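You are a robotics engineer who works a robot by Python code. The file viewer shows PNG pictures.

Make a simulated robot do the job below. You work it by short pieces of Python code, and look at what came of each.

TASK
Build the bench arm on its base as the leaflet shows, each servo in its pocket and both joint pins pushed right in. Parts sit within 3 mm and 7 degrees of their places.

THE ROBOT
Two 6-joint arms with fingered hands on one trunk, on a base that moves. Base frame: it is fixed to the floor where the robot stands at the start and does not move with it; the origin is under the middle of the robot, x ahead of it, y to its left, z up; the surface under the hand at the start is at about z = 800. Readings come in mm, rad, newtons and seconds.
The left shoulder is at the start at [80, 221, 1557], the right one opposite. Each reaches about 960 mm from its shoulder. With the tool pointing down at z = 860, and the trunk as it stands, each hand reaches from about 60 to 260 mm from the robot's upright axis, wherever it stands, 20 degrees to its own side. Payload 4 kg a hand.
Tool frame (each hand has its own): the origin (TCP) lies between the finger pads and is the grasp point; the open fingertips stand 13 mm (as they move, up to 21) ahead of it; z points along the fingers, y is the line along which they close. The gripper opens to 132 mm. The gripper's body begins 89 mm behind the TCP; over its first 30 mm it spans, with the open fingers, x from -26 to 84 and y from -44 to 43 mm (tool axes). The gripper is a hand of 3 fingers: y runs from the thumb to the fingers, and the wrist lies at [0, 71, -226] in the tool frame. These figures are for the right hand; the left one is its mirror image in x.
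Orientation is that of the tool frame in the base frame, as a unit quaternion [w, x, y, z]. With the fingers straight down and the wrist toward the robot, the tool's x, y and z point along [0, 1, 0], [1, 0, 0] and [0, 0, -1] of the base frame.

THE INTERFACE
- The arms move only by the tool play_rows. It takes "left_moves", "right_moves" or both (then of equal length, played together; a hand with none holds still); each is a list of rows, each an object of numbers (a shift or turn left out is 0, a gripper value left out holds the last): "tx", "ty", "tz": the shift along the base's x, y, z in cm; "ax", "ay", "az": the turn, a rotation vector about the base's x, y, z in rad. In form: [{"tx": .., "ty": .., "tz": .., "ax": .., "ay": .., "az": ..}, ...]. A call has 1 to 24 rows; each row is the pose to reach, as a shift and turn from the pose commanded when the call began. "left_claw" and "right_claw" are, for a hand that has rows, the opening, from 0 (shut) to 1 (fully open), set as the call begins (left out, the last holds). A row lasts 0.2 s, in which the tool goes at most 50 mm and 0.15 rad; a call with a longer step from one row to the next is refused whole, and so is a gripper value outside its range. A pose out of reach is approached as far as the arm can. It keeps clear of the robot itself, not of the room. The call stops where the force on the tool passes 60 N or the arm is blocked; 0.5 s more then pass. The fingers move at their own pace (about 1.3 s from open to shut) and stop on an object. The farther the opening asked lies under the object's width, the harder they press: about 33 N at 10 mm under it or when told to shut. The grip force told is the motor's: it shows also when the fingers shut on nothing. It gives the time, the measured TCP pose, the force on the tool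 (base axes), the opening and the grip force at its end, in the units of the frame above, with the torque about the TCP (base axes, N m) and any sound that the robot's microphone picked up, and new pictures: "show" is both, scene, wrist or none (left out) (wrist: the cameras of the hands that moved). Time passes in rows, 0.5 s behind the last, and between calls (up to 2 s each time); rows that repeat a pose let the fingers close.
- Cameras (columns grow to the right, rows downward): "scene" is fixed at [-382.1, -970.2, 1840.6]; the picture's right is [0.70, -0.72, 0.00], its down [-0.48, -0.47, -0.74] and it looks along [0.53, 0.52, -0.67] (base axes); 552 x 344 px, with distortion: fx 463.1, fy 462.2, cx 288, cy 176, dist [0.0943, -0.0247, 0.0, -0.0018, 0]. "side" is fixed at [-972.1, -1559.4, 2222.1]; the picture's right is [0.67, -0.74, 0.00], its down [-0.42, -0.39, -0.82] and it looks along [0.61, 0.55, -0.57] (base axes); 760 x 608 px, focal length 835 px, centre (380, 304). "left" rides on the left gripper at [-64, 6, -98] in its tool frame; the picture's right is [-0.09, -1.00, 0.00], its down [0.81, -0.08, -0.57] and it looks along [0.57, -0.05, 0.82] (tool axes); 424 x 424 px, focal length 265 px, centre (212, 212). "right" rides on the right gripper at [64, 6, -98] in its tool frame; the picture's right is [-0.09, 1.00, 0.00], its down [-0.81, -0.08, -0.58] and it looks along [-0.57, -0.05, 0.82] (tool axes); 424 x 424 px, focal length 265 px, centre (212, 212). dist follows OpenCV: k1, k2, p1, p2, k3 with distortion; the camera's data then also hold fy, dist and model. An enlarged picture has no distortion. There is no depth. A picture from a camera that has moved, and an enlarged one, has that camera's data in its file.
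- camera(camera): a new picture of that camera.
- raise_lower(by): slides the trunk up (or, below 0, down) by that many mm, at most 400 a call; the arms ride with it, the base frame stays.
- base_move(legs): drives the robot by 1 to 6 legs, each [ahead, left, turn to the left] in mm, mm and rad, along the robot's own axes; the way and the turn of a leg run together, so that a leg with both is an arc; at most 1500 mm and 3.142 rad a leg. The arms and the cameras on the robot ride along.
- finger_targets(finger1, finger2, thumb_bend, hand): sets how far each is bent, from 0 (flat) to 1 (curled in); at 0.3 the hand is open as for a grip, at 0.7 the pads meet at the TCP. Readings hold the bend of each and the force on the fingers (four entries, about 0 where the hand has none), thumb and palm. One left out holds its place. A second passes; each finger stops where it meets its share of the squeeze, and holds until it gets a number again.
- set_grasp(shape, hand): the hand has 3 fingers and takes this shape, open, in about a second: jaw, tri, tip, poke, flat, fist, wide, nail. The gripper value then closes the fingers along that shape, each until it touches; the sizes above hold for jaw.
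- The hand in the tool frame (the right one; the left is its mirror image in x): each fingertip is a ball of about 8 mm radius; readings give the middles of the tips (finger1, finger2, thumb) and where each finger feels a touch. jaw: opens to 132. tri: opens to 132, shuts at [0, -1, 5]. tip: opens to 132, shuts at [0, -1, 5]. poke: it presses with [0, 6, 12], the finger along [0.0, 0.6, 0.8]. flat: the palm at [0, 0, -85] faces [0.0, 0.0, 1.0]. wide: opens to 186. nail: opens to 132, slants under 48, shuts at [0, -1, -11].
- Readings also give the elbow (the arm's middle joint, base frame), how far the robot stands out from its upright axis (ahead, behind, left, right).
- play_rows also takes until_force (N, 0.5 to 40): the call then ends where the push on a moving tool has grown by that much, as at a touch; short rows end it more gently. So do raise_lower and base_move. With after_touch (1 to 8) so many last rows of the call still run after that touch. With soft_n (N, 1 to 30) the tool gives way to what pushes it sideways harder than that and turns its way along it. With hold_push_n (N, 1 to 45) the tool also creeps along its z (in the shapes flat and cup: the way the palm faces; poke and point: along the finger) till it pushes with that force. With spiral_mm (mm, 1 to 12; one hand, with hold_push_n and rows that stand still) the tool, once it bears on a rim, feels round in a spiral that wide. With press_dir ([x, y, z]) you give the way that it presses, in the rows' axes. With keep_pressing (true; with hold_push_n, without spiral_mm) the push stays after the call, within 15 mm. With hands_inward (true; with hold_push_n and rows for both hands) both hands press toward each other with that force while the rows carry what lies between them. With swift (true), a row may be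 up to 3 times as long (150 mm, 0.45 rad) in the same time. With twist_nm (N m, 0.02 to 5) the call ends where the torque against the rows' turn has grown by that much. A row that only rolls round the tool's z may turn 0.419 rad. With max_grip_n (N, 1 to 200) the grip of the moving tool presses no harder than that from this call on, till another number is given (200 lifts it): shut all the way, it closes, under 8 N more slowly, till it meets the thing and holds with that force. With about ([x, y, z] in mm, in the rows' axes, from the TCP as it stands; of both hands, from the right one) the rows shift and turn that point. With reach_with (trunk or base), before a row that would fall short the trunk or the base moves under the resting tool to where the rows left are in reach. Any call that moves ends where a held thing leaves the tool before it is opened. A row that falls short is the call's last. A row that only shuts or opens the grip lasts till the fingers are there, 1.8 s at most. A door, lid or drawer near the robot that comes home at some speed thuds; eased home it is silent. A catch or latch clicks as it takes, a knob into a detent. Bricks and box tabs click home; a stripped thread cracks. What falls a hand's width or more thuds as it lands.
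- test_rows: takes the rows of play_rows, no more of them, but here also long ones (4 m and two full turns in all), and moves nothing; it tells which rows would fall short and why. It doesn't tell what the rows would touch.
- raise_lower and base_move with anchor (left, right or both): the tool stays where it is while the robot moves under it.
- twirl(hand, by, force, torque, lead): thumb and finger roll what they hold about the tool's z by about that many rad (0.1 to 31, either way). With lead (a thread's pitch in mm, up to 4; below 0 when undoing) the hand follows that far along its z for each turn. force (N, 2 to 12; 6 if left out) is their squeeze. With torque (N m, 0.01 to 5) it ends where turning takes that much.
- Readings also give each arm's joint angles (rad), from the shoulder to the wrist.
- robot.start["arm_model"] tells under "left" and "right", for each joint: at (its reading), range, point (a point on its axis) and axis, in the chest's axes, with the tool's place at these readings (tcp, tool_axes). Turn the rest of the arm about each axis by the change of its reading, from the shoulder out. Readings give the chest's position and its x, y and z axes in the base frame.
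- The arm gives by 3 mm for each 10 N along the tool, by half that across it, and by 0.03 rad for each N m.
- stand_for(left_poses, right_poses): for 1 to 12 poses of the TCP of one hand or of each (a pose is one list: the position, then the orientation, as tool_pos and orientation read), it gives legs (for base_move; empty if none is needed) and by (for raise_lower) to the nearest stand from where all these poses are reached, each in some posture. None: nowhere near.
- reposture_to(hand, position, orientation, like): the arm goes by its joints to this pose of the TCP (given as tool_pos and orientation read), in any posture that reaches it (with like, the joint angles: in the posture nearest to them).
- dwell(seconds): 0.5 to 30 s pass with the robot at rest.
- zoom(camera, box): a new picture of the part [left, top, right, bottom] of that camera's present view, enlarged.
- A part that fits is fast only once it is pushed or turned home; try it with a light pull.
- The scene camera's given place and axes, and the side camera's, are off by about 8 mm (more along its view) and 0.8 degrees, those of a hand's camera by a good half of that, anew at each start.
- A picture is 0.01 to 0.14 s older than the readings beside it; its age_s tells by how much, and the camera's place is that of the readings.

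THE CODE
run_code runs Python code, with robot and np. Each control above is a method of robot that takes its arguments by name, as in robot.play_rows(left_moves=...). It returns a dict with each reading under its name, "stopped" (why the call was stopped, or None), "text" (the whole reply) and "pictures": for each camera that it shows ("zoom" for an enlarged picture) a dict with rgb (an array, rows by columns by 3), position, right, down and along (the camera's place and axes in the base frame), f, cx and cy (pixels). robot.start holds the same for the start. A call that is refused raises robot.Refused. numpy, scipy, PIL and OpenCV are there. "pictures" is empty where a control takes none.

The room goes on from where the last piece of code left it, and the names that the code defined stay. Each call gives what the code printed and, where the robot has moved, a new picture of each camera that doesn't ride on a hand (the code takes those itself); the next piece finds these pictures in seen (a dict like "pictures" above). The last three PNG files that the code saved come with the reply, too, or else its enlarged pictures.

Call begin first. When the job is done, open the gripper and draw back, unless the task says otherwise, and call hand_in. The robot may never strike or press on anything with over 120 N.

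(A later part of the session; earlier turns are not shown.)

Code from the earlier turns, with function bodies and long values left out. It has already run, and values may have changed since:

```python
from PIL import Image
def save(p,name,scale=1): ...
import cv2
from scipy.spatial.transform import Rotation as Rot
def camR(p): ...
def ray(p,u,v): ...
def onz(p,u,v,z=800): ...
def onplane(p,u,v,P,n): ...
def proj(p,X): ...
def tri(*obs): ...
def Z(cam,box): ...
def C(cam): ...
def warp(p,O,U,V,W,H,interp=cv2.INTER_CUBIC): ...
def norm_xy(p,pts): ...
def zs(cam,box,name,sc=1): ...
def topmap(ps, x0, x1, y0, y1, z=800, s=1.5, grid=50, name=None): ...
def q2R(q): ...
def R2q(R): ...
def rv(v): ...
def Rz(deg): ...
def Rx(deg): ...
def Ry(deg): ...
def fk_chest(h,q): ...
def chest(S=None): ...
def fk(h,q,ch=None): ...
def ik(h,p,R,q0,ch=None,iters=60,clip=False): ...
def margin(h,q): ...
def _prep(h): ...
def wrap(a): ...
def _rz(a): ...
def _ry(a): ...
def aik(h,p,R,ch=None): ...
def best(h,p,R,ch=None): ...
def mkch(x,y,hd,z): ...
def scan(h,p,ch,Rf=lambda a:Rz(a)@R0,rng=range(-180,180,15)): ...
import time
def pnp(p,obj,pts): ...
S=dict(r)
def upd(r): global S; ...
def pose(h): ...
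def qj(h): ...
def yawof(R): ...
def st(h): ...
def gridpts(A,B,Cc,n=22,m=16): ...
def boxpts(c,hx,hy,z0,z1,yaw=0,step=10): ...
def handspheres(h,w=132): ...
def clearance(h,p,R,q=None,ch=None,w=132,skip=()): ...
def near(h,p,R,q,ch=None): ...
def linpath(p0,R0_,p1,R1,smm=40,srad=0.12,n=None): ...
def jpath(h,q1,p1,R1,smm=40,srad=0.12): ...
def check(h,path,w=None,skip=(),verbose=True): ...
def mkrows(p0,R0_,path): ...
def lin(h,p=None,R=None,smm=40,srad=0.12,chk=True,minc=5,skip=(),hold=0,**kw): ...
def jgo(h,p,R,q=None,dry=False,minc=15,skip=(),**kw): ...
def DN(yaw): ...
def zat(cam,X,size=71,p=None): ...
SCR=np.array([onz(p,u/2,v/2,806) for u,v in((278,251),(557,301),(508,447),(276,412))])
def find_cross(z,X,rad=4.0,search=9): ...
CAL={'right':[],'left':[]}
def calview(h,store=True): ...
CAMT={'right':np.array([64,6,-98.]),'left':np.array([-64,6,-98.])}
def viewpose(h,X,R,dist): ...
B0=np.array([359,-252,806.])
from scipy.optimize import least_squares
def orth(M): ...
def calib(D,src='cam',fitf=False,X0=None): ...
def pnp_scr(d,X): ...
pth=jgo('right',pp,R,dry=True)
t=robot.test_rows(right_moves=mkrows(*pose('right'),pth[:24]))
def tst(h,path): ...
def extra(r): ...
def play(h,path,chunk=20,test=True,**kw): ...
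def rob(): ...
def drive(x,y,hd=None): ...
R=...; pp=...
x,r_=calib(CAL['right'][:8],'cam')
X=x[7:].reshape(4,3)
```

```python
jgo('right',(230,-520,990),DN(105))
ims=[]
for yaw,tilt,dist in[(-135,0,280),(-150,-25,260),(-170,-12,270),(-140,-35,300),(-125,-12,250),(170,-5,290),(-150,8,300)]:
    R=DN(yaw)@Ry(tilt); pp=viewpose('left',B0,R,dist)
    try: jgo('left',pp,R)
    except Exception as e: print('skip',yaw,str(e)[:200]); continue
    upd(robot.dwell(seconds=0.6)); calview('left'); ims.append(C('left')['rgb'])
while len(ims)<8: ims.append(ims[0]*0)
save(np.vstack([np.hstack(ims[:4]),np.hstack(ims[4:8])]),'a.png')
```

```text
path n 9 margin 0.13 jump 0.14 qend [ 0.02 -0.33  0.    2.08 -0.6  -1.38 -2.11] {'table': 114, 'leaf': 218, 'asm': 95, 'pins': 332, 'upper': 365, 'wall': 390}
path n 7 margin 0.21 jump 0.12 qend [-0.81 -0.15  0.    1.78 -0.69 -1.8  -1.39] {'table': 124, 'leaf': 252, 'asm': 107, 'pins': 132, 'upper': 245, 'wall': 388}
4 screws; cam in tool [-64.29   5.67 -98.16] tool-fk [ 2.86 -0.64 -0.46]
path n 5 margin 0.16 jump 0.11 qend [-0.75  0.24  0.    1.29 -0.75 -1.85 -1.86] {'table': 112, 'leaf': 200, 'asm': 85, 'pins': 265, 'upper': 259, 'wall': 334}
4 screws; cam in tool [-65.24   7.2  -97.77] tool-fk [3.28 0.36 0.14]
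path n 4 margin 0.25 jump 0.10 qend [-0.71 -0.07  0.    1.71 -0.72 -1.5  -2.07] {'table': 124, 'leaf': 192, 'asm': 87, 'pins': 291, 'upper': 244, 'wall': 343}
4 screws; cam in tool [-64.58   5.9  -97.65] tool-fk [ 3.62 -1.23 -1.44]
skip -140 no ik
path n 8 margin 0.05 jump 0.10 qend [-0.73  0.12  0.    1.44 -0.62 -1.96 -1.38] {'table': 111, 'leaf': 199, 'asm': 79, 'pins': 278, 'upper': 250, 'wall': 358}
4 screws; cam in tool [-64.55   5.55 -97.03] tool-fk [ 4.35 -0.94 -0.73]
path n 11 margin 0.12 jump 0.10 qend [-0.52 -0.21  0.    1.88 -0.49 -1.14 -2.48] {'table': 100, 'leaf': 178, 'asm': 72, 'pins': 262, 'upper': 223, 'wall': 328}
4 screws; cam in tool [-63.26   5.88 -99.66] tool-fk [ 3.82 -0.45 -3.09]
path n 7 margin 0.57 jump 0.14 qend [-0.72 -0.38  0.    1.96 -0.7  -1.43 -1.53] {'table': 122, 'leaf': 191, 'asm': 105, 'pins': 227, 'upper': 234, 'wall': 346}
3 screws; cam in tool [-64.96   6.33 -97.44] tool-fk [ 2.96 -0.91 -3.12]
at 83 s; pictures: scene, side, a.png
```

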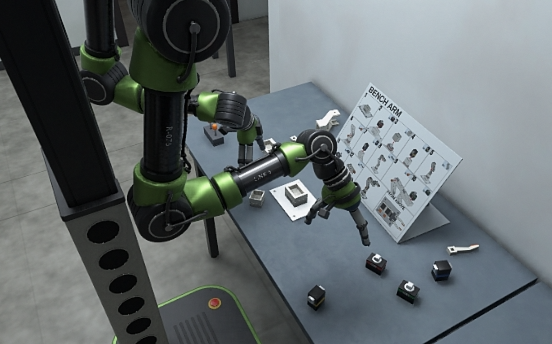

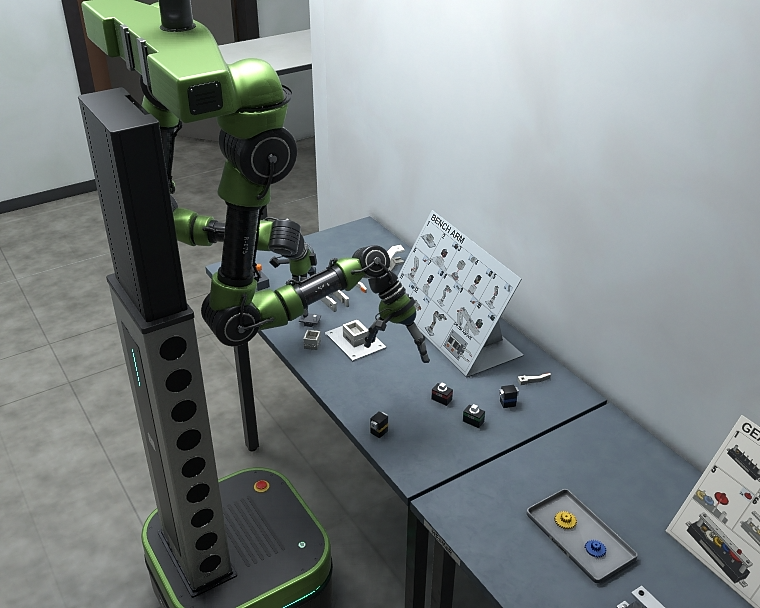

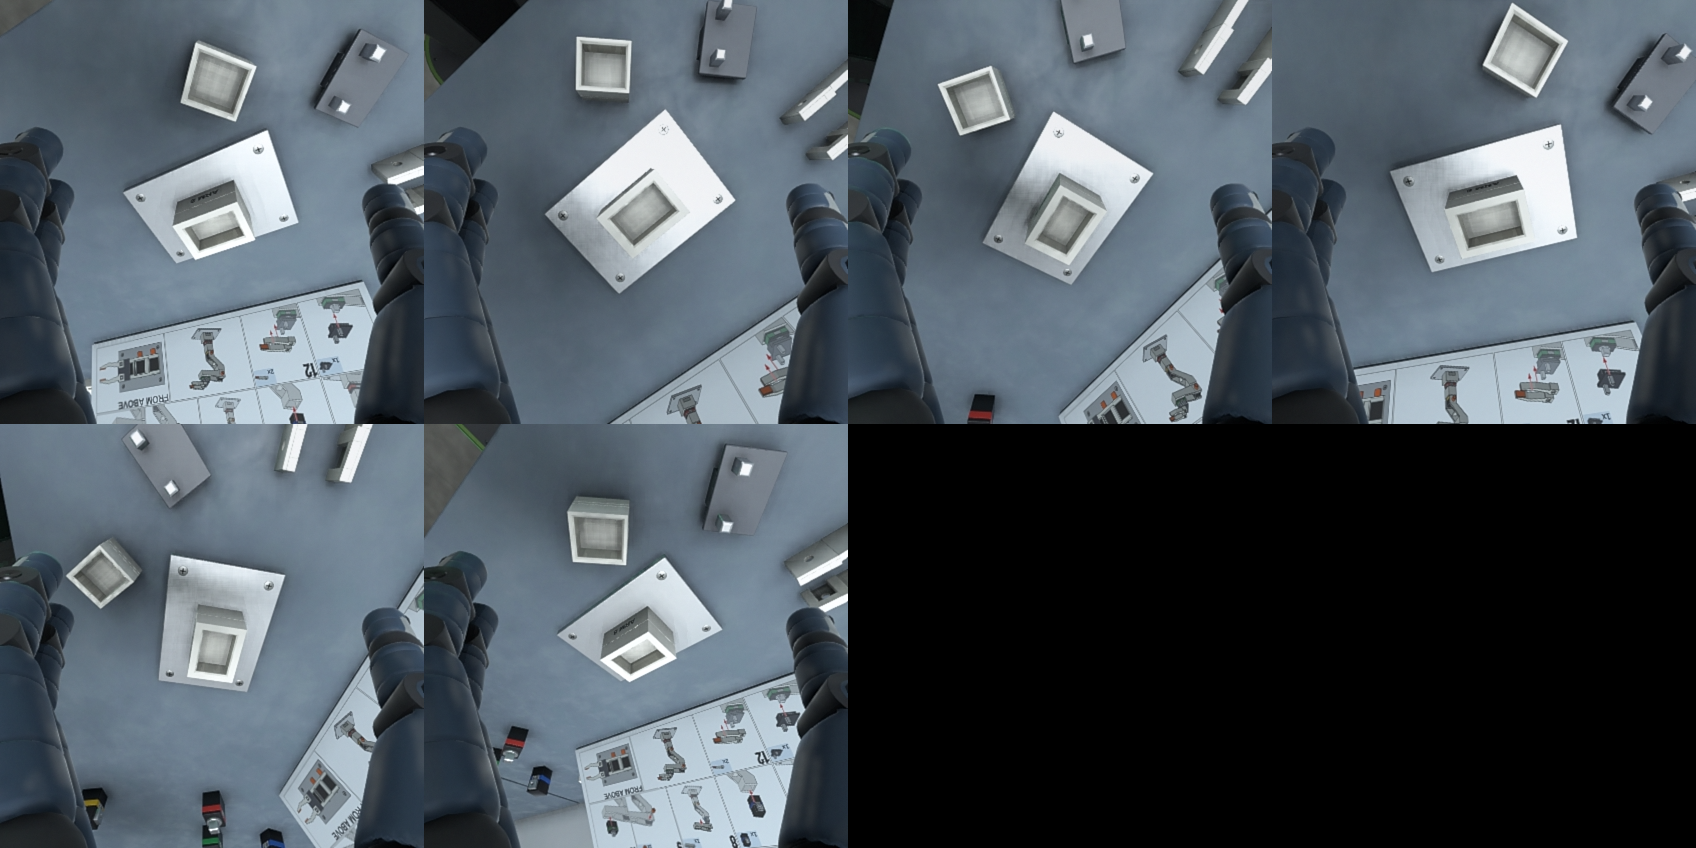

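```python
GR={};GP={}
for h in CAL:
    D=CAL[h]; GR[h]=orth(np.mean([orth(d['cR'])@d['tR'] for d in D],0))
    v=np.array([d['cp']-d['tp']-d['tR']@CAMT[h] for d in D]); print(h,'bias base',v.mean(0),v.std(0), 'tool',np.mean([d['tR'].T@x for d,x in zip(D,v)],0)); print(GR[h].round(4).tolist())
    print(np.degrees([Rot.from_matrix(orth(d['cR']).T@GR[h]@d['tR'].T).as_rotvec() for d in D]).std(0))
def fused(h,d):
    R=orth(d['tR']+orth(d['cR']).T@GR[h]); return (d['tp']+d['cp']-R@CAMT[h])/2,R
def screws(x): 
    return np.array([[-1,-1,0],[-1,1,0],[1,1,0],[1,-1,0]])*[x[4]/2,x[5]/2,0]@Rz(x[3]).T+x[:3]
def calib2(zfix=None):
    DD=[(h,d) for h in('right','left') for d in CAL[h]]; F=[fused(h,d) for h,d in DD]
    def res(x):
        X=screws(x[:6]); out=[]
        for k,(h,d) in enumerate(DD):
            e=x[6:12] if h=='right' else x[12:18]; n=x[18+6*k:24+6*k]
            R=rv(n[3:]*0.001)@F[k][1]; p=F[k][0]+n[:3]*0.45
            cp=p+R@(CAMT[h]+e[:3]); cR=rv(e[3:]*0.01)@GR[h]@R.T
            for i,o in d['obs'].items():
                c=cR@(X[i]-cp); out+=list((c[:2]/c[2]-o)*c[2]/0.05)
            out+=list(n)
        out+=list(x[6:9]/3)+list(x[12:15]/3)
        if zfix: out.append((x[2]-zfix)/0.3)
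        return np.array(out)
    s=least_squares(res,np.r_[359,-251,808,-15.4,84,124,np.zeros(12+6*len(DD))],loss='soft_l1',f_scale=2)
    cov=np.linalg.inv(s.jac.T@s.jac); sd=np.sqrt(np.diag(cov))
    print('screws',s.x[:6],sd[:6]); print('right',s.x[6:12],sd[6:12]); print('left',s.x[12:18],sd[12:18]); print('rms',np.sqrt((s.fun**2).mean()), s.x[18:].reshape(-1,6).std(0))
    return s.x
xc=calib2()
```

```text
right bias base [ 1.08  0.98 -0.47] [0.7  0.63 0.89] tool [-1.24  0.44  0.23]
[[-0.092, 0.9958, -0.0001], [-0.8147, -0.0753, -0.575], [-0.5725, -0.0528, 0.8182]]
[0.03 0.1  0.06]
left bias base [-0.46  0.34  0.05] [0.59 0.56 0.8 ] tool [-0.48  0.09  0.05]
[[-0.0934, -0.9956, -0.0008], [0.8138, -0.0759, -0.5762], [0.5736, -0.0544, 0.8173]]
[0.08 0.05 0.12]
screws [ 358.69 -251.54  809.89  -14.91   83.66  123.55] [0.3  0.32 0.61 0.13 0.47 0.69]
right [-2.75  0.58  2.77  0.04  0.19  0.61] [0.9  0.46 1.33 0.06 0.12 0.2 ]
left [ 5.83  3.18  0.9   0.02 -0.08  0.32] [0.93 0.5  1.35 0.08 0.13 0.2 ]
rms 0.5367093566996869 [0.92 0.61 0.95 0.38 0.27 0.68]
at 83 s; pictures: none, as the robot has not moved
```

```python
jgo('left',(330,120,1020),DN(-150))
for tgt in[((300,-480,1000),DN(-130)),((330,-450,1000),DN(-150)),((300,-420,1020),DN(-140))]:
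    try: pth=jgo('right',*tgt,dry=True); print(np.array([p for p,R in pth])[::3].round().tolist(), tst('right',pth))
    except Exception as e: print(e)
for yaw,tilt,dist in[(-105,0,280),(-120,20,260),(-135,10,270),(-90,10,260),(-120,35,280),(-75,20,250)]:
    R=DN(yaw)@Ry(tilt); pp=viewpose('right',B0,R,dist); sol=[s for s in aik('right',pp,R) if margin('right',s)>0.02]; print(yaw,tilt,pp,sol[:1], {k:int(v) for k,v in clearance('right',pp,R).items()})
```

```text
path n 8 margin 0.22 jump 0.18 qend [ 0.46 -0.51  0.    2.29 -0.23 -1.11 -2.78] {'table': 130, 'leaf': 259, 'asm': 144, 'pins': 98, 'upper': 264, 'wall': 416}
Traceback (most recent call last):
  File "code25", line 2, in <module>
    jgo('left',(330,120,1020),DN(-150))
    ~~~^^^^^^^^^^^^^^^^^^^^^^^^^^^^^^^^
  File "code12", line 94, in jgo
    return play(h,path,**kw)
  File "code21", line 13, in play
    if t: raise Exception(t)
          ^^^^^^^^^^^^^^^^^^
Exception: left hand would fall short: row 7, 8 (row 7: the arm would meet the robot's body; short by 14.0 mm and 0.017 rad; no clear posture reaches the last pose from here; it does with the base 71.0 mm ahead and 71.0 to the left; it does with the tool turned by [-0.244, 0.07, 0.0] rad about the base axes; with reach_with the robot looks for a place from which the rows are in reach)
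left fingertips at the last pose, as now bent (base frame): [[259.0, 94.0, 1015.0], [271.0, 73.0, 1015.0], [394.0, 158.0, 1016.0]]
at 83 s; pictures: scene, side
```

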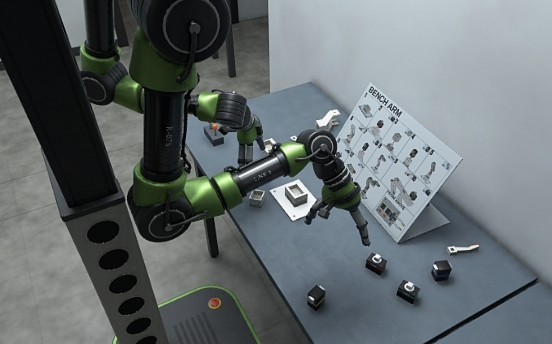

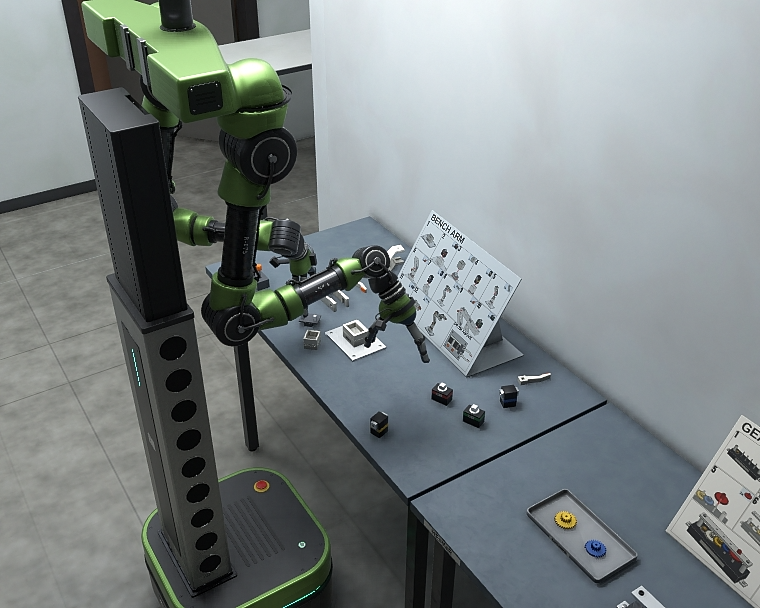

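```python
HE={}
def setcal(xc):
    global SCR,A0,AY,RA
    for h,e in(('right',xc[6:12]),('left',xc[12:18])): HE[h]=(CAMT[h]+e[:3], rv(e[3:]*0.01)@GR[h])
    SCR=screws(xc[:6]); A0=np.array([xc[0],xc[1],0]); AY=xc[3]; RA=Rz(AY)
setcal(xc)
def toolpose(h,p=None):
    p=p or C(h); tp,tR=pose(h); return fused(h,dict(tp=tp,tR=tR,cp=np.array(p['position']),cR=camR(p)))
def fixpic(z,h,T):
    z=dict(z); cp=T[0]+T[1]@HE[h][0]; cR=HE[h][1]@T[1].T
    z.update(position=cp,right=cR[0],down=cR[1],along=cR[2],T=T,hand=h); return z
def shot(h,X=None,mm=None,T=None):
    p=C(h); T=T or toolpose(h,p); p=fixpic(p,h,T)
    if X is None: return p
    dist=np.linalg.norm(np.array(X)-p['position']); c=((np.array(X)-p['position'])@p['along'])
    size=min(424,max(71,mm/c*264.7*(dist/c)**0.7))
    return fixpic(zat(h,X,size,p),h,T)
def tile(ps,name,sc=1,n=3):
    ims=[np.asarray(p['rgb'] if isinstance(p,dict) else p) for p in ps]
    H=max(i.shape[0] for i in ims); W=max(i.shape[1] for i in ims)
    ims=[np.pad(i,((0,H-i.shape[0]),(0,W-i.shape[1]),(0,0))) for i in ims]; n=min(n,len(ims))
    while len(ims)%n: ims.append(ims[0]*0)
    save(np.vstack([np.hstack(ims[i:i+n]) for i in range(0,len(ims),n)]),name,sc)
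from collections import defaultdict
V=defaultdict(list)
PT={'base':((359,-252,835),95),'turret':((268,-178,822),80),'palm':((338,-103,815),90),'fore':((465,-40,815),160),'fing1':((570,-68,808),110),'upper':((700,-65,830),150),'pins':((378,175,850),140),
    'red':((325,-592,822),80),'green':((315,-700,822),80),'yellow':((130,-552,825),85),'blue':((432,-728,825),85),'fing2':((555,-730,808),110)}
def survey(h,names):
    p=shot(h)
    for n in names:
        X,mm=PT[n]; u,v=proj(p,X)
        if 25<u<399 and 25<v<399: V[n].append(shot(h,X,mm,T=p['T']))
    return p
def look(h,X,yaw,tilt,dist,**kw):
    R=DN(yaw)@Ry(tilt); pp=viewpose(h,X,R,dist); jgo(h,pp,R,**kw); upd(robot.dwell(seconds=0.5))
survey('left',['base','turret','palm'])
for X,yaw,tilt,dist in[((320,-190,820),-165,-25,250),((310,-150,820),-125,-10,240),((320,-150,820),165,0,250)]:
    try: look('left',X,yaw,tilt,dist)
    except Exception as e: print('skip',str(e)[:200]); continue
    survey('left',['base','turret','palm']); calview('left')
tile(V['base'],'a.png',1,4); tile(V['turret'],'b.png',1,4); tile(V['palm'],'c.png',1,4)
```

```text
path n 6 margin 0.27 jump 0.10 qend [-0.79 -0.03  0.    1.62 -0.8  -1.74 -2.07] {'table': 113, 'leaf': 235, 'asm': 113, 'pins': 230, 'upper': 274, 'wall': 385}
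4 screws; cam in tool [-63.98   6.6  -98.36] tool-fk [ 2.41  0.73 -2.15]
path n 7 margin 0.07 jump 0.10 qend [-0.7  -0.21  0.    1.8  -0.65 -1.94 -1.41] {'table': 114, 'leaf': 246, 'asm': 119, 'pins': 192, 'upper': 283, 'wall': 398}
4 screws; cam in tool [-64.27   6.14 -98.71] tool-fk [ 3.23  0.28 -2.45]
path n 13 margin 0.16 jump 0.13 qend [-0.22 -0.45  0.    1.98 -0.19 -0.85 -2.84] {'table': 81, 'leaf': 217, 'asm': 128, 'pins': 172, 'upper': 239, 'wall': 381}
3 screws; cam in tool [-64.66   6.29 -97.72] tool-fk [ 1.86 -1.28 -0.99]
at 92 s; pictures: scene, side, a.png, b.png, c.png
```

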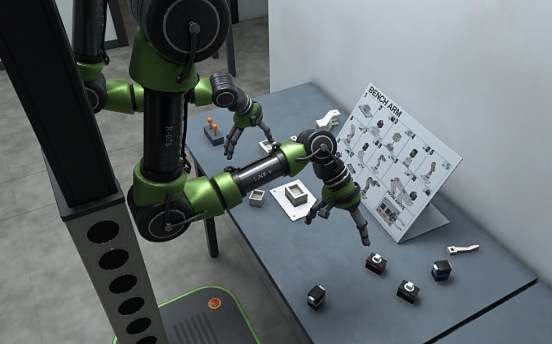

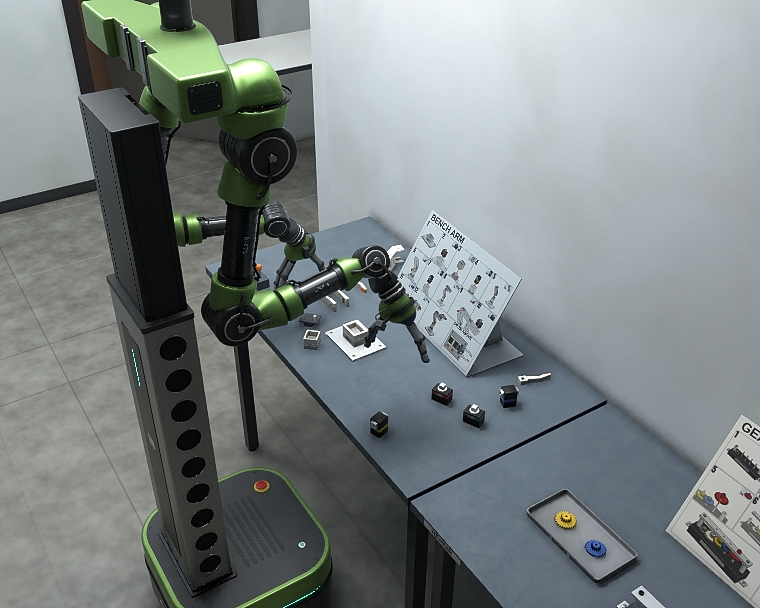

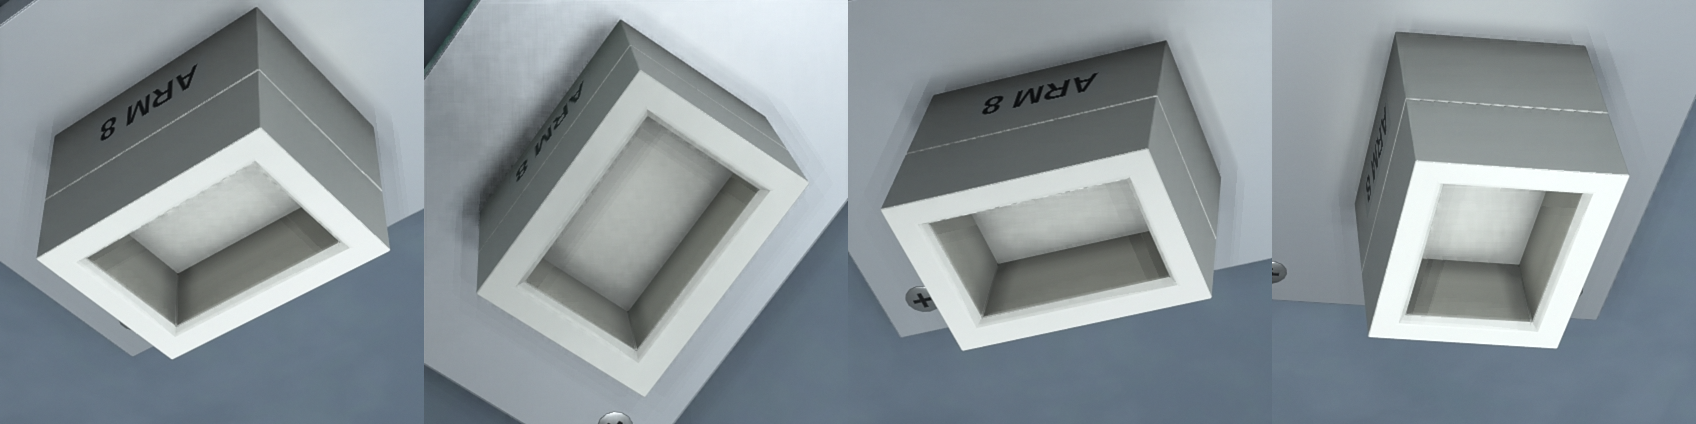

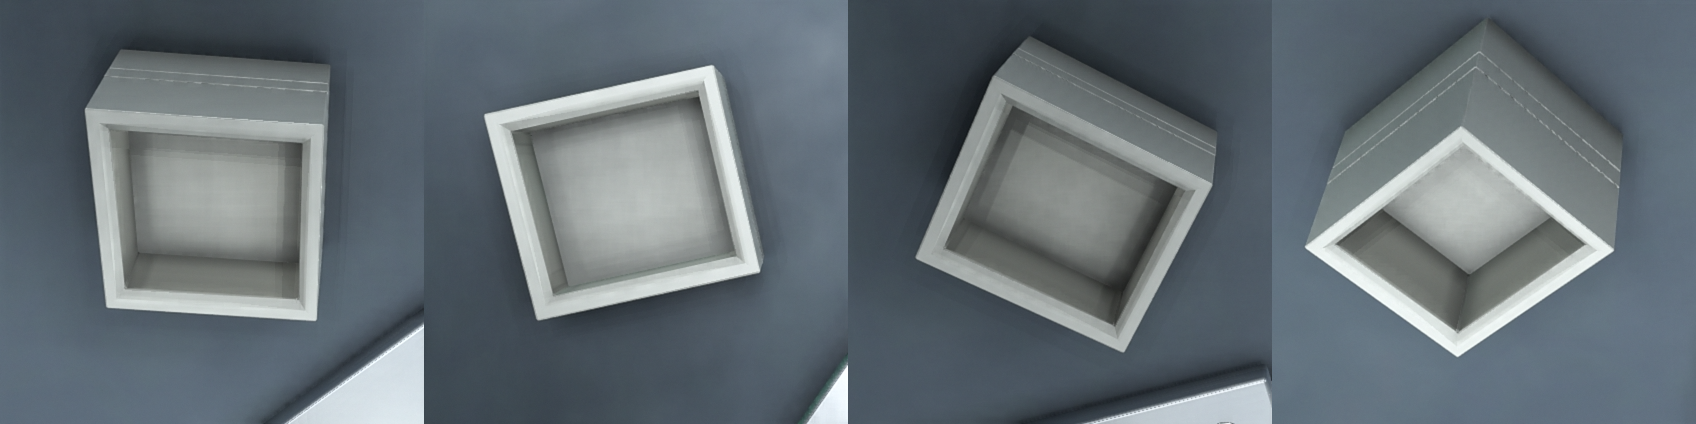

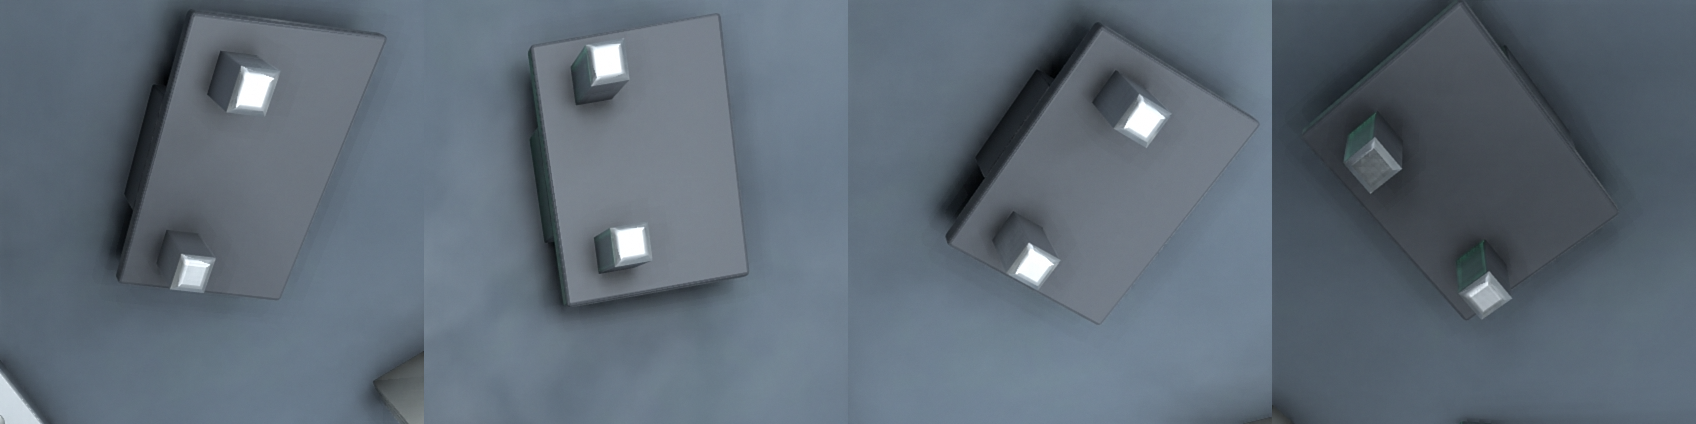

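```python
from scipy.spatial import ConvexHull
def rect(hx,hy,z,cx=0,cy=0): return np.array([[cx-hx,cy-hy,z],[cx+hx,cy-hy,z],[cx+hx,cy+hy,z],[cx-hx,cy+hy,z]],float)
def loop(P): return [(P[i],P[(i+1)%len(P)]) for i in range(len(P))]
def link(P,Q): return [(a,b) for a,b in zip(P,Q)]
def boxv(x0,x1,y0,y1,z0,z1): return np.array([[x,y,z] for x in(x0,x1) for y in(y0,y1) for z in(z0,z1)],float)
def boxe(hx,hy,z0,z1,cx=0,cy=0,bottom=True):
    a,b=rect(hx,hy,z0,cx,cy),rect(hx,hy,z1,cx,cy); return loop(b)+link(a,b)+(loop(a) if bottom else [])
def cupocc(hx,hy,px,py,z0,zf,z1,ch=1.5,cx=0,cy=0):
    O=[boxv(cx-hx,cx+hx,cy-hy,cy+hy,z0,zf)]
    for s in(1,-1):
        O.append(np.array([[cx+s*x,cy+y,z] for x,z in((px,zf),(px,z1-ch),(px+ch,z1),(hx,z1),(hx,zf)) for y in(-hy,hy)]))
        O.append(np.array([[cx+x,cy+s*y,z] for y,z in((py,zf),(py,z1-ch),(py+ch,z1),(hy,z1),(hy,zf)) for x in(-hx,hx)]))
    return O
def m_cup(P):
    hx,hy,px,py=P['X']/2,P['Y']/2,P['px']/2,P['py']/2; H=P['H']; zf=H-P['d']; ch=P['ch']
    E=boxe(hx,hy,0,H,bottom=P.get('bot',1))+loop(rect(px,py,H-ch))+loop(rect(px,py,zf))
    return E,cupocc(hx,hy,px,py,0,zf,H,ch)
def PR(P): return Rz(P['yaw'])@Rx(P.get('rx',0))@Ry(P.get('ry',0))
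def frame(P):
    R,t=PR(P),np.array([P['x'],P['y'],P['z']],float)
    if 'F' in P: return P['F'][0]+P['F'][1]@t,P['F'][1]@R
    return t,R
def visible(pts,cam,occ,shr=0.12):
    vis=np.ones(len(pts),bool); d=cam-pts
    for Vv in occ:
        eq=ConvexHull(Vv).equations; n,c=eq[:,:3],eq[:,3]+shr
        a=pts@n.T+c; b=d@n.T
        with np.errstate(divide='ignore',invalid='ignore'): t=-a/b
        lo=np.where(b<0,t,-np.inf).max(1); hi=np.where(b>0,t,np.inf).min(1)
        par=((np.abs(b)<1e-12)&(a>0)).any(1)
        vis&=~((np.maximum(lo,0)<np.minimum(hi,1))&~par)
    return vis
def samples(model,P,p,step=1.5,trim=1.2,extra_occ=()):
    E,occ=model(P); t,R=frame(P); idx=[];ts=[]
    for i,(a,b) in enumerate(E):
        Ln=np.linalg.norm(b-a); tr=min(trim,Ln*.25); n=max(1,int((Ln-2*tr)/step))
        s=(tr+(np.arange(n)+.5)*(Ln-2*tr)/n)/Ln; idx+=[i]*n; ts+=list(s)
    idx=np.array(idx);ts=np.array(ts); EE=np.array(E); pts=EE[idx,0]+(EE[idx,1]-EE[idx,0])*ts[:,None]
    cam=R.T@(p['position']-t); v=visible(pts,cam,occ)
    W=pts@R.T+t
    eo=list(extra_occ)+list(p.get('occ',[]))
    if eo: v&=visible(W,p['position'],eo)
    uv=proj(p,W); h,w=p['rgb'].shape[:2]; v&=(uv[:,0]>4)&(uv[:,0]<w-4)&(uv[:,1]>4)&(uv[:,1]<h-4)
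    if p.get('mask') is not None:
        v&=~p['mask'][np.clip(uv[:,1].astype(int),0,h-1),np.clip(uv[:,0].astype(int),0,w-1)]
    return idx[v],ts[v]
def wpts(model,P,idx,ts):
    EE=np.array(model(P)[0]); t,R=frame(P); return (EE[idx,0]+(EE[idx,1]-EE[idx,0])*ts[:,None])@R.T+t,(EE[idx,1]-EE[idx,0])@R.T
def nudge(p,n):
    q=dict(p); cR=rv(n[3:]*0.001)@camR(p); q.update(position=p['position']+n[:3]*p.get('sig',0.5),right=cR[0],down=cR[1],along=cR[2]); return q
def findedges(p,W,Dd,win,thr=1.2):
    if 'g' not in p: p['g']=cv2.GaussianBlur(np.sqrt(np.asarray(p['rgb'],np.float32)+4)*16,(0,0),0.8)
    uv=proj(p,W); tg=proj(p,W+Dd/np.linalg.norm(Dd,axis=1)[:,None]*0.5)-uv; tg/=np.linalg.norm(tg,axis=1)[:,None]+1e-9; nr=np.stack([-tg[:,1],tg[:,0]],1)
    sc=p['f']/((W-p['position'])@p['along']); wpx=max(2.5,win*np.median(sc)); s=np.arange(-np.ceil(wpx)-1.5,np.ceil(wpx)+1.6,0.5); prof=0
    for k in(-3,-1.5,0,1.5,3):
        Q=(uv[:,None]+tg[:,None]*k+nr[:,None]*s[None,:,None]-0.5).astype(np.float32); prof=prof+cv2.remap(p['g'],Q[...,0],Q[...,1],cv2.INTER_LINEAR,borderMode=cv2.BORDER_REPLICATE)/5
    G=np.linalg.norm(prof[:,2:]-prof[:,:-2],axis=2)/np.sqrt(3); s=s[1:-1]
    pk=(G[:,1:-1]>=G[:,:-2])&(G[:,1:-1]>=G[:,2:]); score=G[:,1:-1]*pk*np.exp(-0.5*(s[1:-1]/wpx*1.2)**2); j=score.argmax(1)+1; r=np.arange(len(j))
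    a,b,c=G[r,j-1],G[r,j],G[r,j+1]; off=np.clip(0.5*(a-c)/(a-2*b+c-1e-9),-1,1)*0.5
    ok=(b>thr)&(score.max(1)>0); return uv+nr*(s[j]+off)[:,None],nr,sc,ok*np.minimum(1,b/6)
def fit(model,P,free,pics,wins=(2.5,1.5,0.9,0.6,0.5),clicks=None,prior=None,nuis=True,verbose=True):
    P=dict(P); N=np.zeros((len(pics),6)); prior=prior or {}
    def unpack(x):
        Q=dict(P); Q.update(zip(free,x[:len(free)])); return Q,(x[len(free):].reshape(-1,6) if nuis else N)
    for it,win in enumerate(([None] if clicks else [])+list(wins)):
        data=[]
        if win is not None:
            for k,p in enumerate(pics):
                q=nudge(p,N[k]); idx,ts=samples(model,P,q)
                if len(idx)==0: continue
                W,Dd=wpts(model,P,idx,ts); f,nr,sc,w=findedges(q,W,Dd,win); p['g']=q['g']; data.append((k,idx,ts,f,nr,sc,w))
        def res(x):
            Q,n=unpack(x); out=[]; EE=np.array(model(Q)[0]); t,R=frame(Q)
            if win is None:
                for k,fn,uv in clicks:
                    X=R@np.array(fn(Q) if callable(fn) else fn,float)+t; q=nudge(pics[k],n[k]); out.append((proj(q,X)-uv)*((X-q['position'])@q['along'])/q['f']/0.4)
            for k,idx,ts,f,nr,sc,w in data:
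                W=(EE[idx,0]+(EE[idx,1]-EE[idx,0])*ts[:,None])@R.T+t
                e=((proj(nudge(pics[k],n[k]),W)-f)*nr).sum(1)/sc; s0=max(0.12,win*0.25)
                out.append(np.sign(e)*np.sqrt(np.log1p((e/s0)**2))*s0/0.3*w)
            if nuis: out.append(n.ravel())
            out.append([(Q[k]-m)/s for k,(m,s) in prior.items()]); out.append([(Q[k]-P[k])/15 for k in free])
            return np.concatenate(out)
        s=least_squares(res,np.r_[[P[k] for k in free],N.ravel() if nuis else []],max_nfev=15,diff_step=None)
        P,N=unpack(s.x)
    sd=np.sqrt(np.diag(np.linalg.pinv(s.jac.T@s.jac)))
    if verbose:
        es=[]
        for k,idx,ts,f,nr,sc,w in data:
            e=((proj(nudge(pics[k],N[k]),wpts(model,P,idx,ts)[0])-f)*nr).sum(1)/sc; es.append('%d/%d'%(((np.abs(e)<0.25)&(w>0)).sum(),len(e)))
        print(' '.join('%s=%.2f±%.2f'%(k,P[k],d) for k,d in zip(free,sd)),'| inl',es,'| nuis max %.1f'%np.abs(N).max())
    P['_N']=N; return P
def overlay(model,P,p,n=None,sc=1.5,col=(255,0,0),im=None):
    q=nudge(p,n) if n is not None else p
    if im is None: im=cv2.resize(np.asarray(p['rgb'],np.uint8),None,fx=sc,fy=sc,interpolation=cv2.INTER_CUBIC)
    idx,ts=samples(model,P,q,step=1.0,trim=0)
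    if len(idx):
        for u,v in proj(q,wpts(model,P,idx,ts)[0])*sc: cv2.circle(im,(int((u-.5)*16),int((v-.5)*16)),13,col,-1,cv2.LINE_AA,4)
    return im
def show(model,P,pics,name,sc=1.2,n=4):
    N=P.get('_N'); N=N if N is not None and len(N)==len(pics) else [None]*len(pics)
    tile([overlay(model,P,p,k,sc) for p,k in zip(pics,N)],name,1,n)
vb=V['base']
print(tri((vb[0],261,128),(vb[1],641-424,70),(vb[2],1148-848,149),(vb[3],1416-1272,161)))
print(tri((vb[0],172,358),(vb[1],646-424,396),(vb[2],963-848,350),(vb[3],1557-1272,348)))
print(tri((vb[0],257,8),(vb[1],621-424,20),(vb[2],1166-848,41),(vb[3],1396-1272,32)))
vt=V['turret']
for c in[((86,109),(486,114),(994,76),(1306,246)),((328,123),(714,65),(1212,184),(1461,127)),((316,320),(760,272),(1123,352),(1613,250)),((107,307),(538,319),(916,257),(1458,357))]:
    print(tri(*[(vt[k],c[k][0]-424*k,c[k][1]) for k in range(4)]))
print(tri((vt[0],330,65),(vt[2],1217-848,131),(vt[3],1487-1272,17)))
```

```text
(array([ 344.34, -215.57,  849.16]), [0.22608896248472227, 0.28249114464167496, 0.1320842761864703, 0.18921841758244393])
(array([ 372.53, -286.44,  849.1 ]), [0.4815548216301803, 0.3033116803011351, 0.11272692847907817, 0.286145774692778])
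(array([ 344.47, -215.88,  809.77]), [0.20444705438756275, 0.28446349343176924, 0.12723468642879326, 0.2217099565387965])
(array([ 239.18, -169.23,  836.09]), [0.2954346810168782, 0.27081008348324714, 0.053101780166076556, 0.20511592131882142])
(array([ 274.23, -147.  ,  836.41]), [0.8693484437967615, 0.5217082303238876, 0.16819723026259015, 0.3493611024618445])
(array([ 294.02, -179.03,  836.07]), [0.33378435948477814, 0.3707973086154829, 0.0962692772145999, 0.28776351021079577])
(array([ 258.95, -200.92,  836.3 ]), [0.3406571422051801, 0.3378569198496742, 0.23376537334570646, 0.24398750891442922])
(array([ 274.06, -146.97,  802.41]), [0.23417359894005238, 0.14941125229439792, 0.11730549177630327])
at 92 s; pictures: none, as the robot has not moved
```

```python
Pb=dict(x=358.5,y=-251,z=809.5,yaw=-14.9,X=45.5,Y=61,H=39.6,px=29.5,py=45.5,d=20,ch=1.5)
Pb=fit(m_cup,Pb,['x','y','z','yaw','X','Y','H','px','py','d'],V['base'],wins=(3,2,1.2,0.8,0.5))
show(m_cup,Pb,V['base'],'a.png')
Pt=dict(x=266.6,y=-174,z=802,yaw=32.2,X=41.5,Y=37.5,H=34,px=33,py=29,d=18,ch=1.5)
Pt=fit(m_cup,Pt,['x','y','z','yaw','X','Y','H','px','py','d'],V['turret'],wins=(2,1.5,1.0,0.7,0.5))
show(m_cup,Pt,V['turret'],'b.png')
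```

```text
x=358.85±0.43 y=-251.76±0.68 z=808.58±0.93 yaw=-14.78±0.05 X=45.82±0.18 Y=61.75±0.24 H=39.55±0.16 px=30.48±0.13 py=46.48±0.19 d=17.58±0.09 | inl ['394/402', '398/409', '398/402', '379/382'] | nuis max 1.3
x=266.60±0.28 y=-174.31±0.42 z=801.48±0.97 yaw=32.12±0.07 X=41.67±0.17 Y=37.76±0.15 H=34.35±0.19 px=34.35±0.14 py=30.35±0.13 d=17.47±0.12 | inl ['309/324', '272/301', '282/297', '302/317'] | nuis max 0.7
at 92 s; pictures: none, as the robot has not moved
```

```python
import os
print(os.getcwd(),[(f,time.time()-os.path.getmtime(f)) for f in('a.png','b.png','c.png')], show, tile)
show(m_cup,Pb,V['base'],'a.png'); show(m_cup,Pt,V['turret'],'b.png')
```

```text
/workdir/runs/start0 [('a.png', 17.350621461868286), ('b.png', 15.706684112548828), ('c.png', 84.91869330406189)] <function show at 0x7f5b36c99300> <function tile at 0x7f5b36c336a0>
at 92 s; pictures: none, as the robot has not moved
```

View /workdir/runs/start0/a.png

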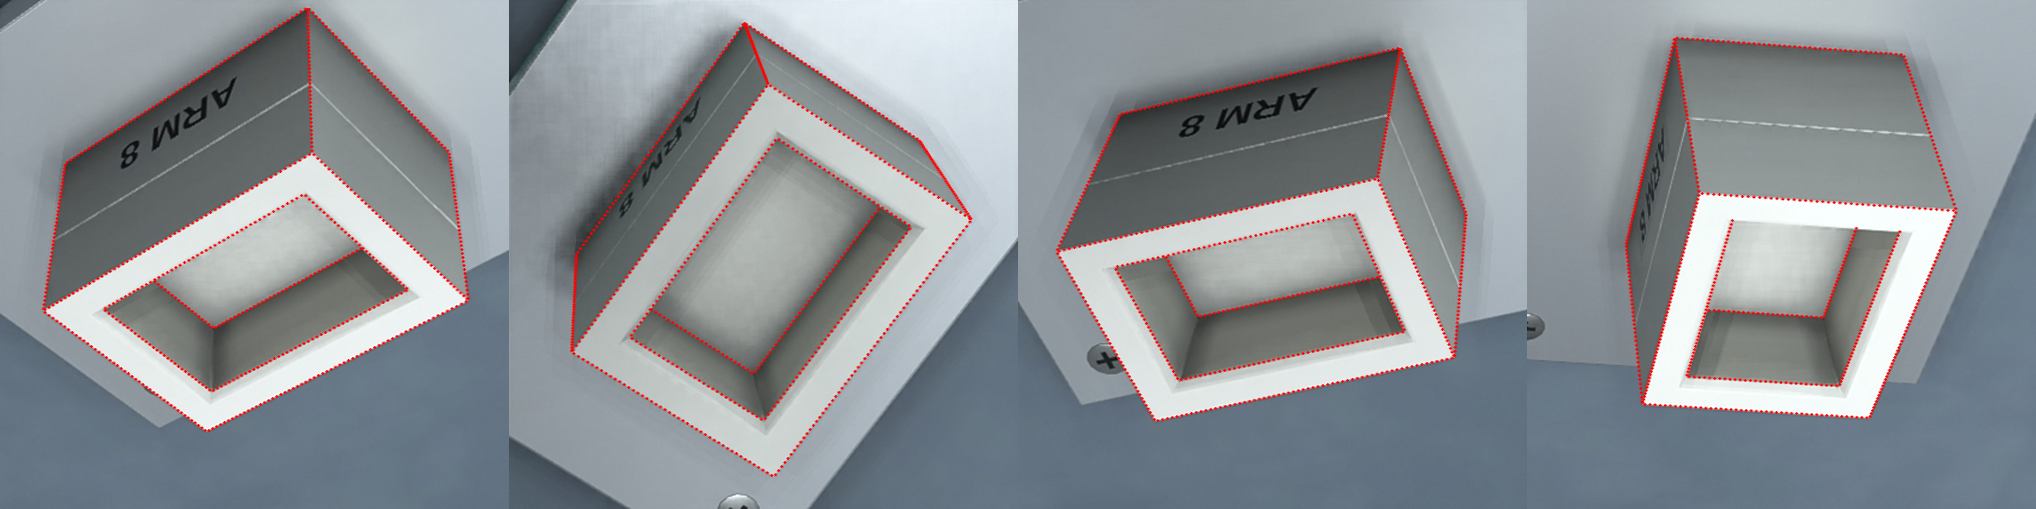

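```python
show(m_cup,Pt,V['turret'],'t1.png',sc=1)
print(Image.open('a.png').size,Image.open('t1.png').size)
```

```text
(2036, 509) (1696, 424)
at 92 s; pictures: t1.png
```

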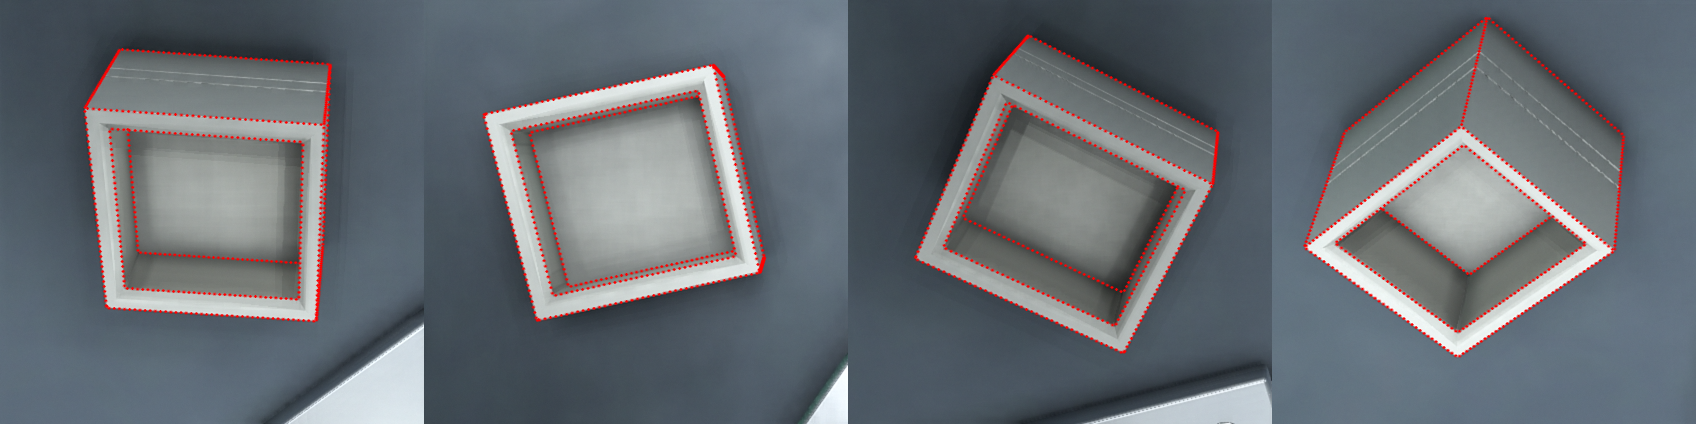

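```python
def save(p,name,scale=1):
    im=Image.fromarray(np.asarray(p['rgb'] if isinstance(p,dict) else p).astype(np.uint8)); scale=min(scale,1900/max(im.size))
    if scale!=1: im=im.resize((int(im.width*scale),int(im.height*scale)),Image.LANCZOS)
    im.save(name)
for X,yaw,tilt,dist,names in[((480,-45,815),165,-5,250,['fore','fing1']),((500,-50,815),-165,-25,240,['fore','fing1']),((490,-50,815),-115,-5,240,['fore','fing1','upper']),((640,-60,820),-120,0,260,['fing1','upper']),((680,-60,820),-150,-5,260,['fing1','upper']),((690,-60,820),170,0,270,['fing1','upper'])]:
    try: look('left',X,yaw,tilt,dist)
    except Exception as e: print('skip',str(e)[:200]); continue
    survey('left',names)
tile(V['fore'],'a.png',1.4,3); tile(V['fing1'],'b.png',1,4); tile(V['upper'],'c.png',1.1,4)
```

```text
path n 57 margin 0.11 jump 0.10 qend [ 0.19 -0.11  0.    1.71  0.08 -0.9   2.89] {'table': 113, 'leaf': 152, 'asm': 118, 'pins': 60, 'upper': 98, 'wall': 227}
skip left hand would fall short: row 13, 14, 15, 16, 17, 18, 19, 20, 21, 22, 23, 24 (row 13: joint 6 at its end (1 is at the shoulder); short by 15.0 mm and 3.159 rad; another posture of the arm reaches th
path n 7 margin 0.25 jump 0.10 qend [-0.21  0.08  0.    1.47 -0.78 -1.28 -2.44] {'table': 90, 'leaf': 178, 'asm': 158, 'pins': 146, 'upper': 104, 'wall': 244}
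path n 9 margin 0.39 jump 0.10 qend [-0.15 -0.03  0.    1.61 -0.7  -1.62 -1.65] {'table': 104, 'leaf': 187, 'asm': 134, 'pins': 99, 'upper': 112, 'wall': 255}
path n 4 margin 0.45 jump 0.09 qend [-0.02  0.24  0.    1.32 -0.69 -1.41 -1.74] {'table': 105, 'leaf': 129, 'asm': 142, 'pins': 127, 'upper': 94, 'wall': 209}
path n 5 margin 0.67 jump 0.11 qend [ 0.07  0.38  0.    1.14 -0.57 -1.06 -2.29] {'table': 121, 'leaf': 130, 'asm': 208, 'pins': 205, 'upper': 81, 'wall': 127}
path n 50 margin 0.11 jump 0.11 qend [ 0.26  0.49  0.    0.96  0.16 -0.77  2.9 ] {'table': 125, 'leaf': 75, 'asm': 262, 'pins': 237, 'upper': 72, 'wall': -3}
skip bad path
at 102 s; pictures: scene, side, a.png, b.png, c.png
```

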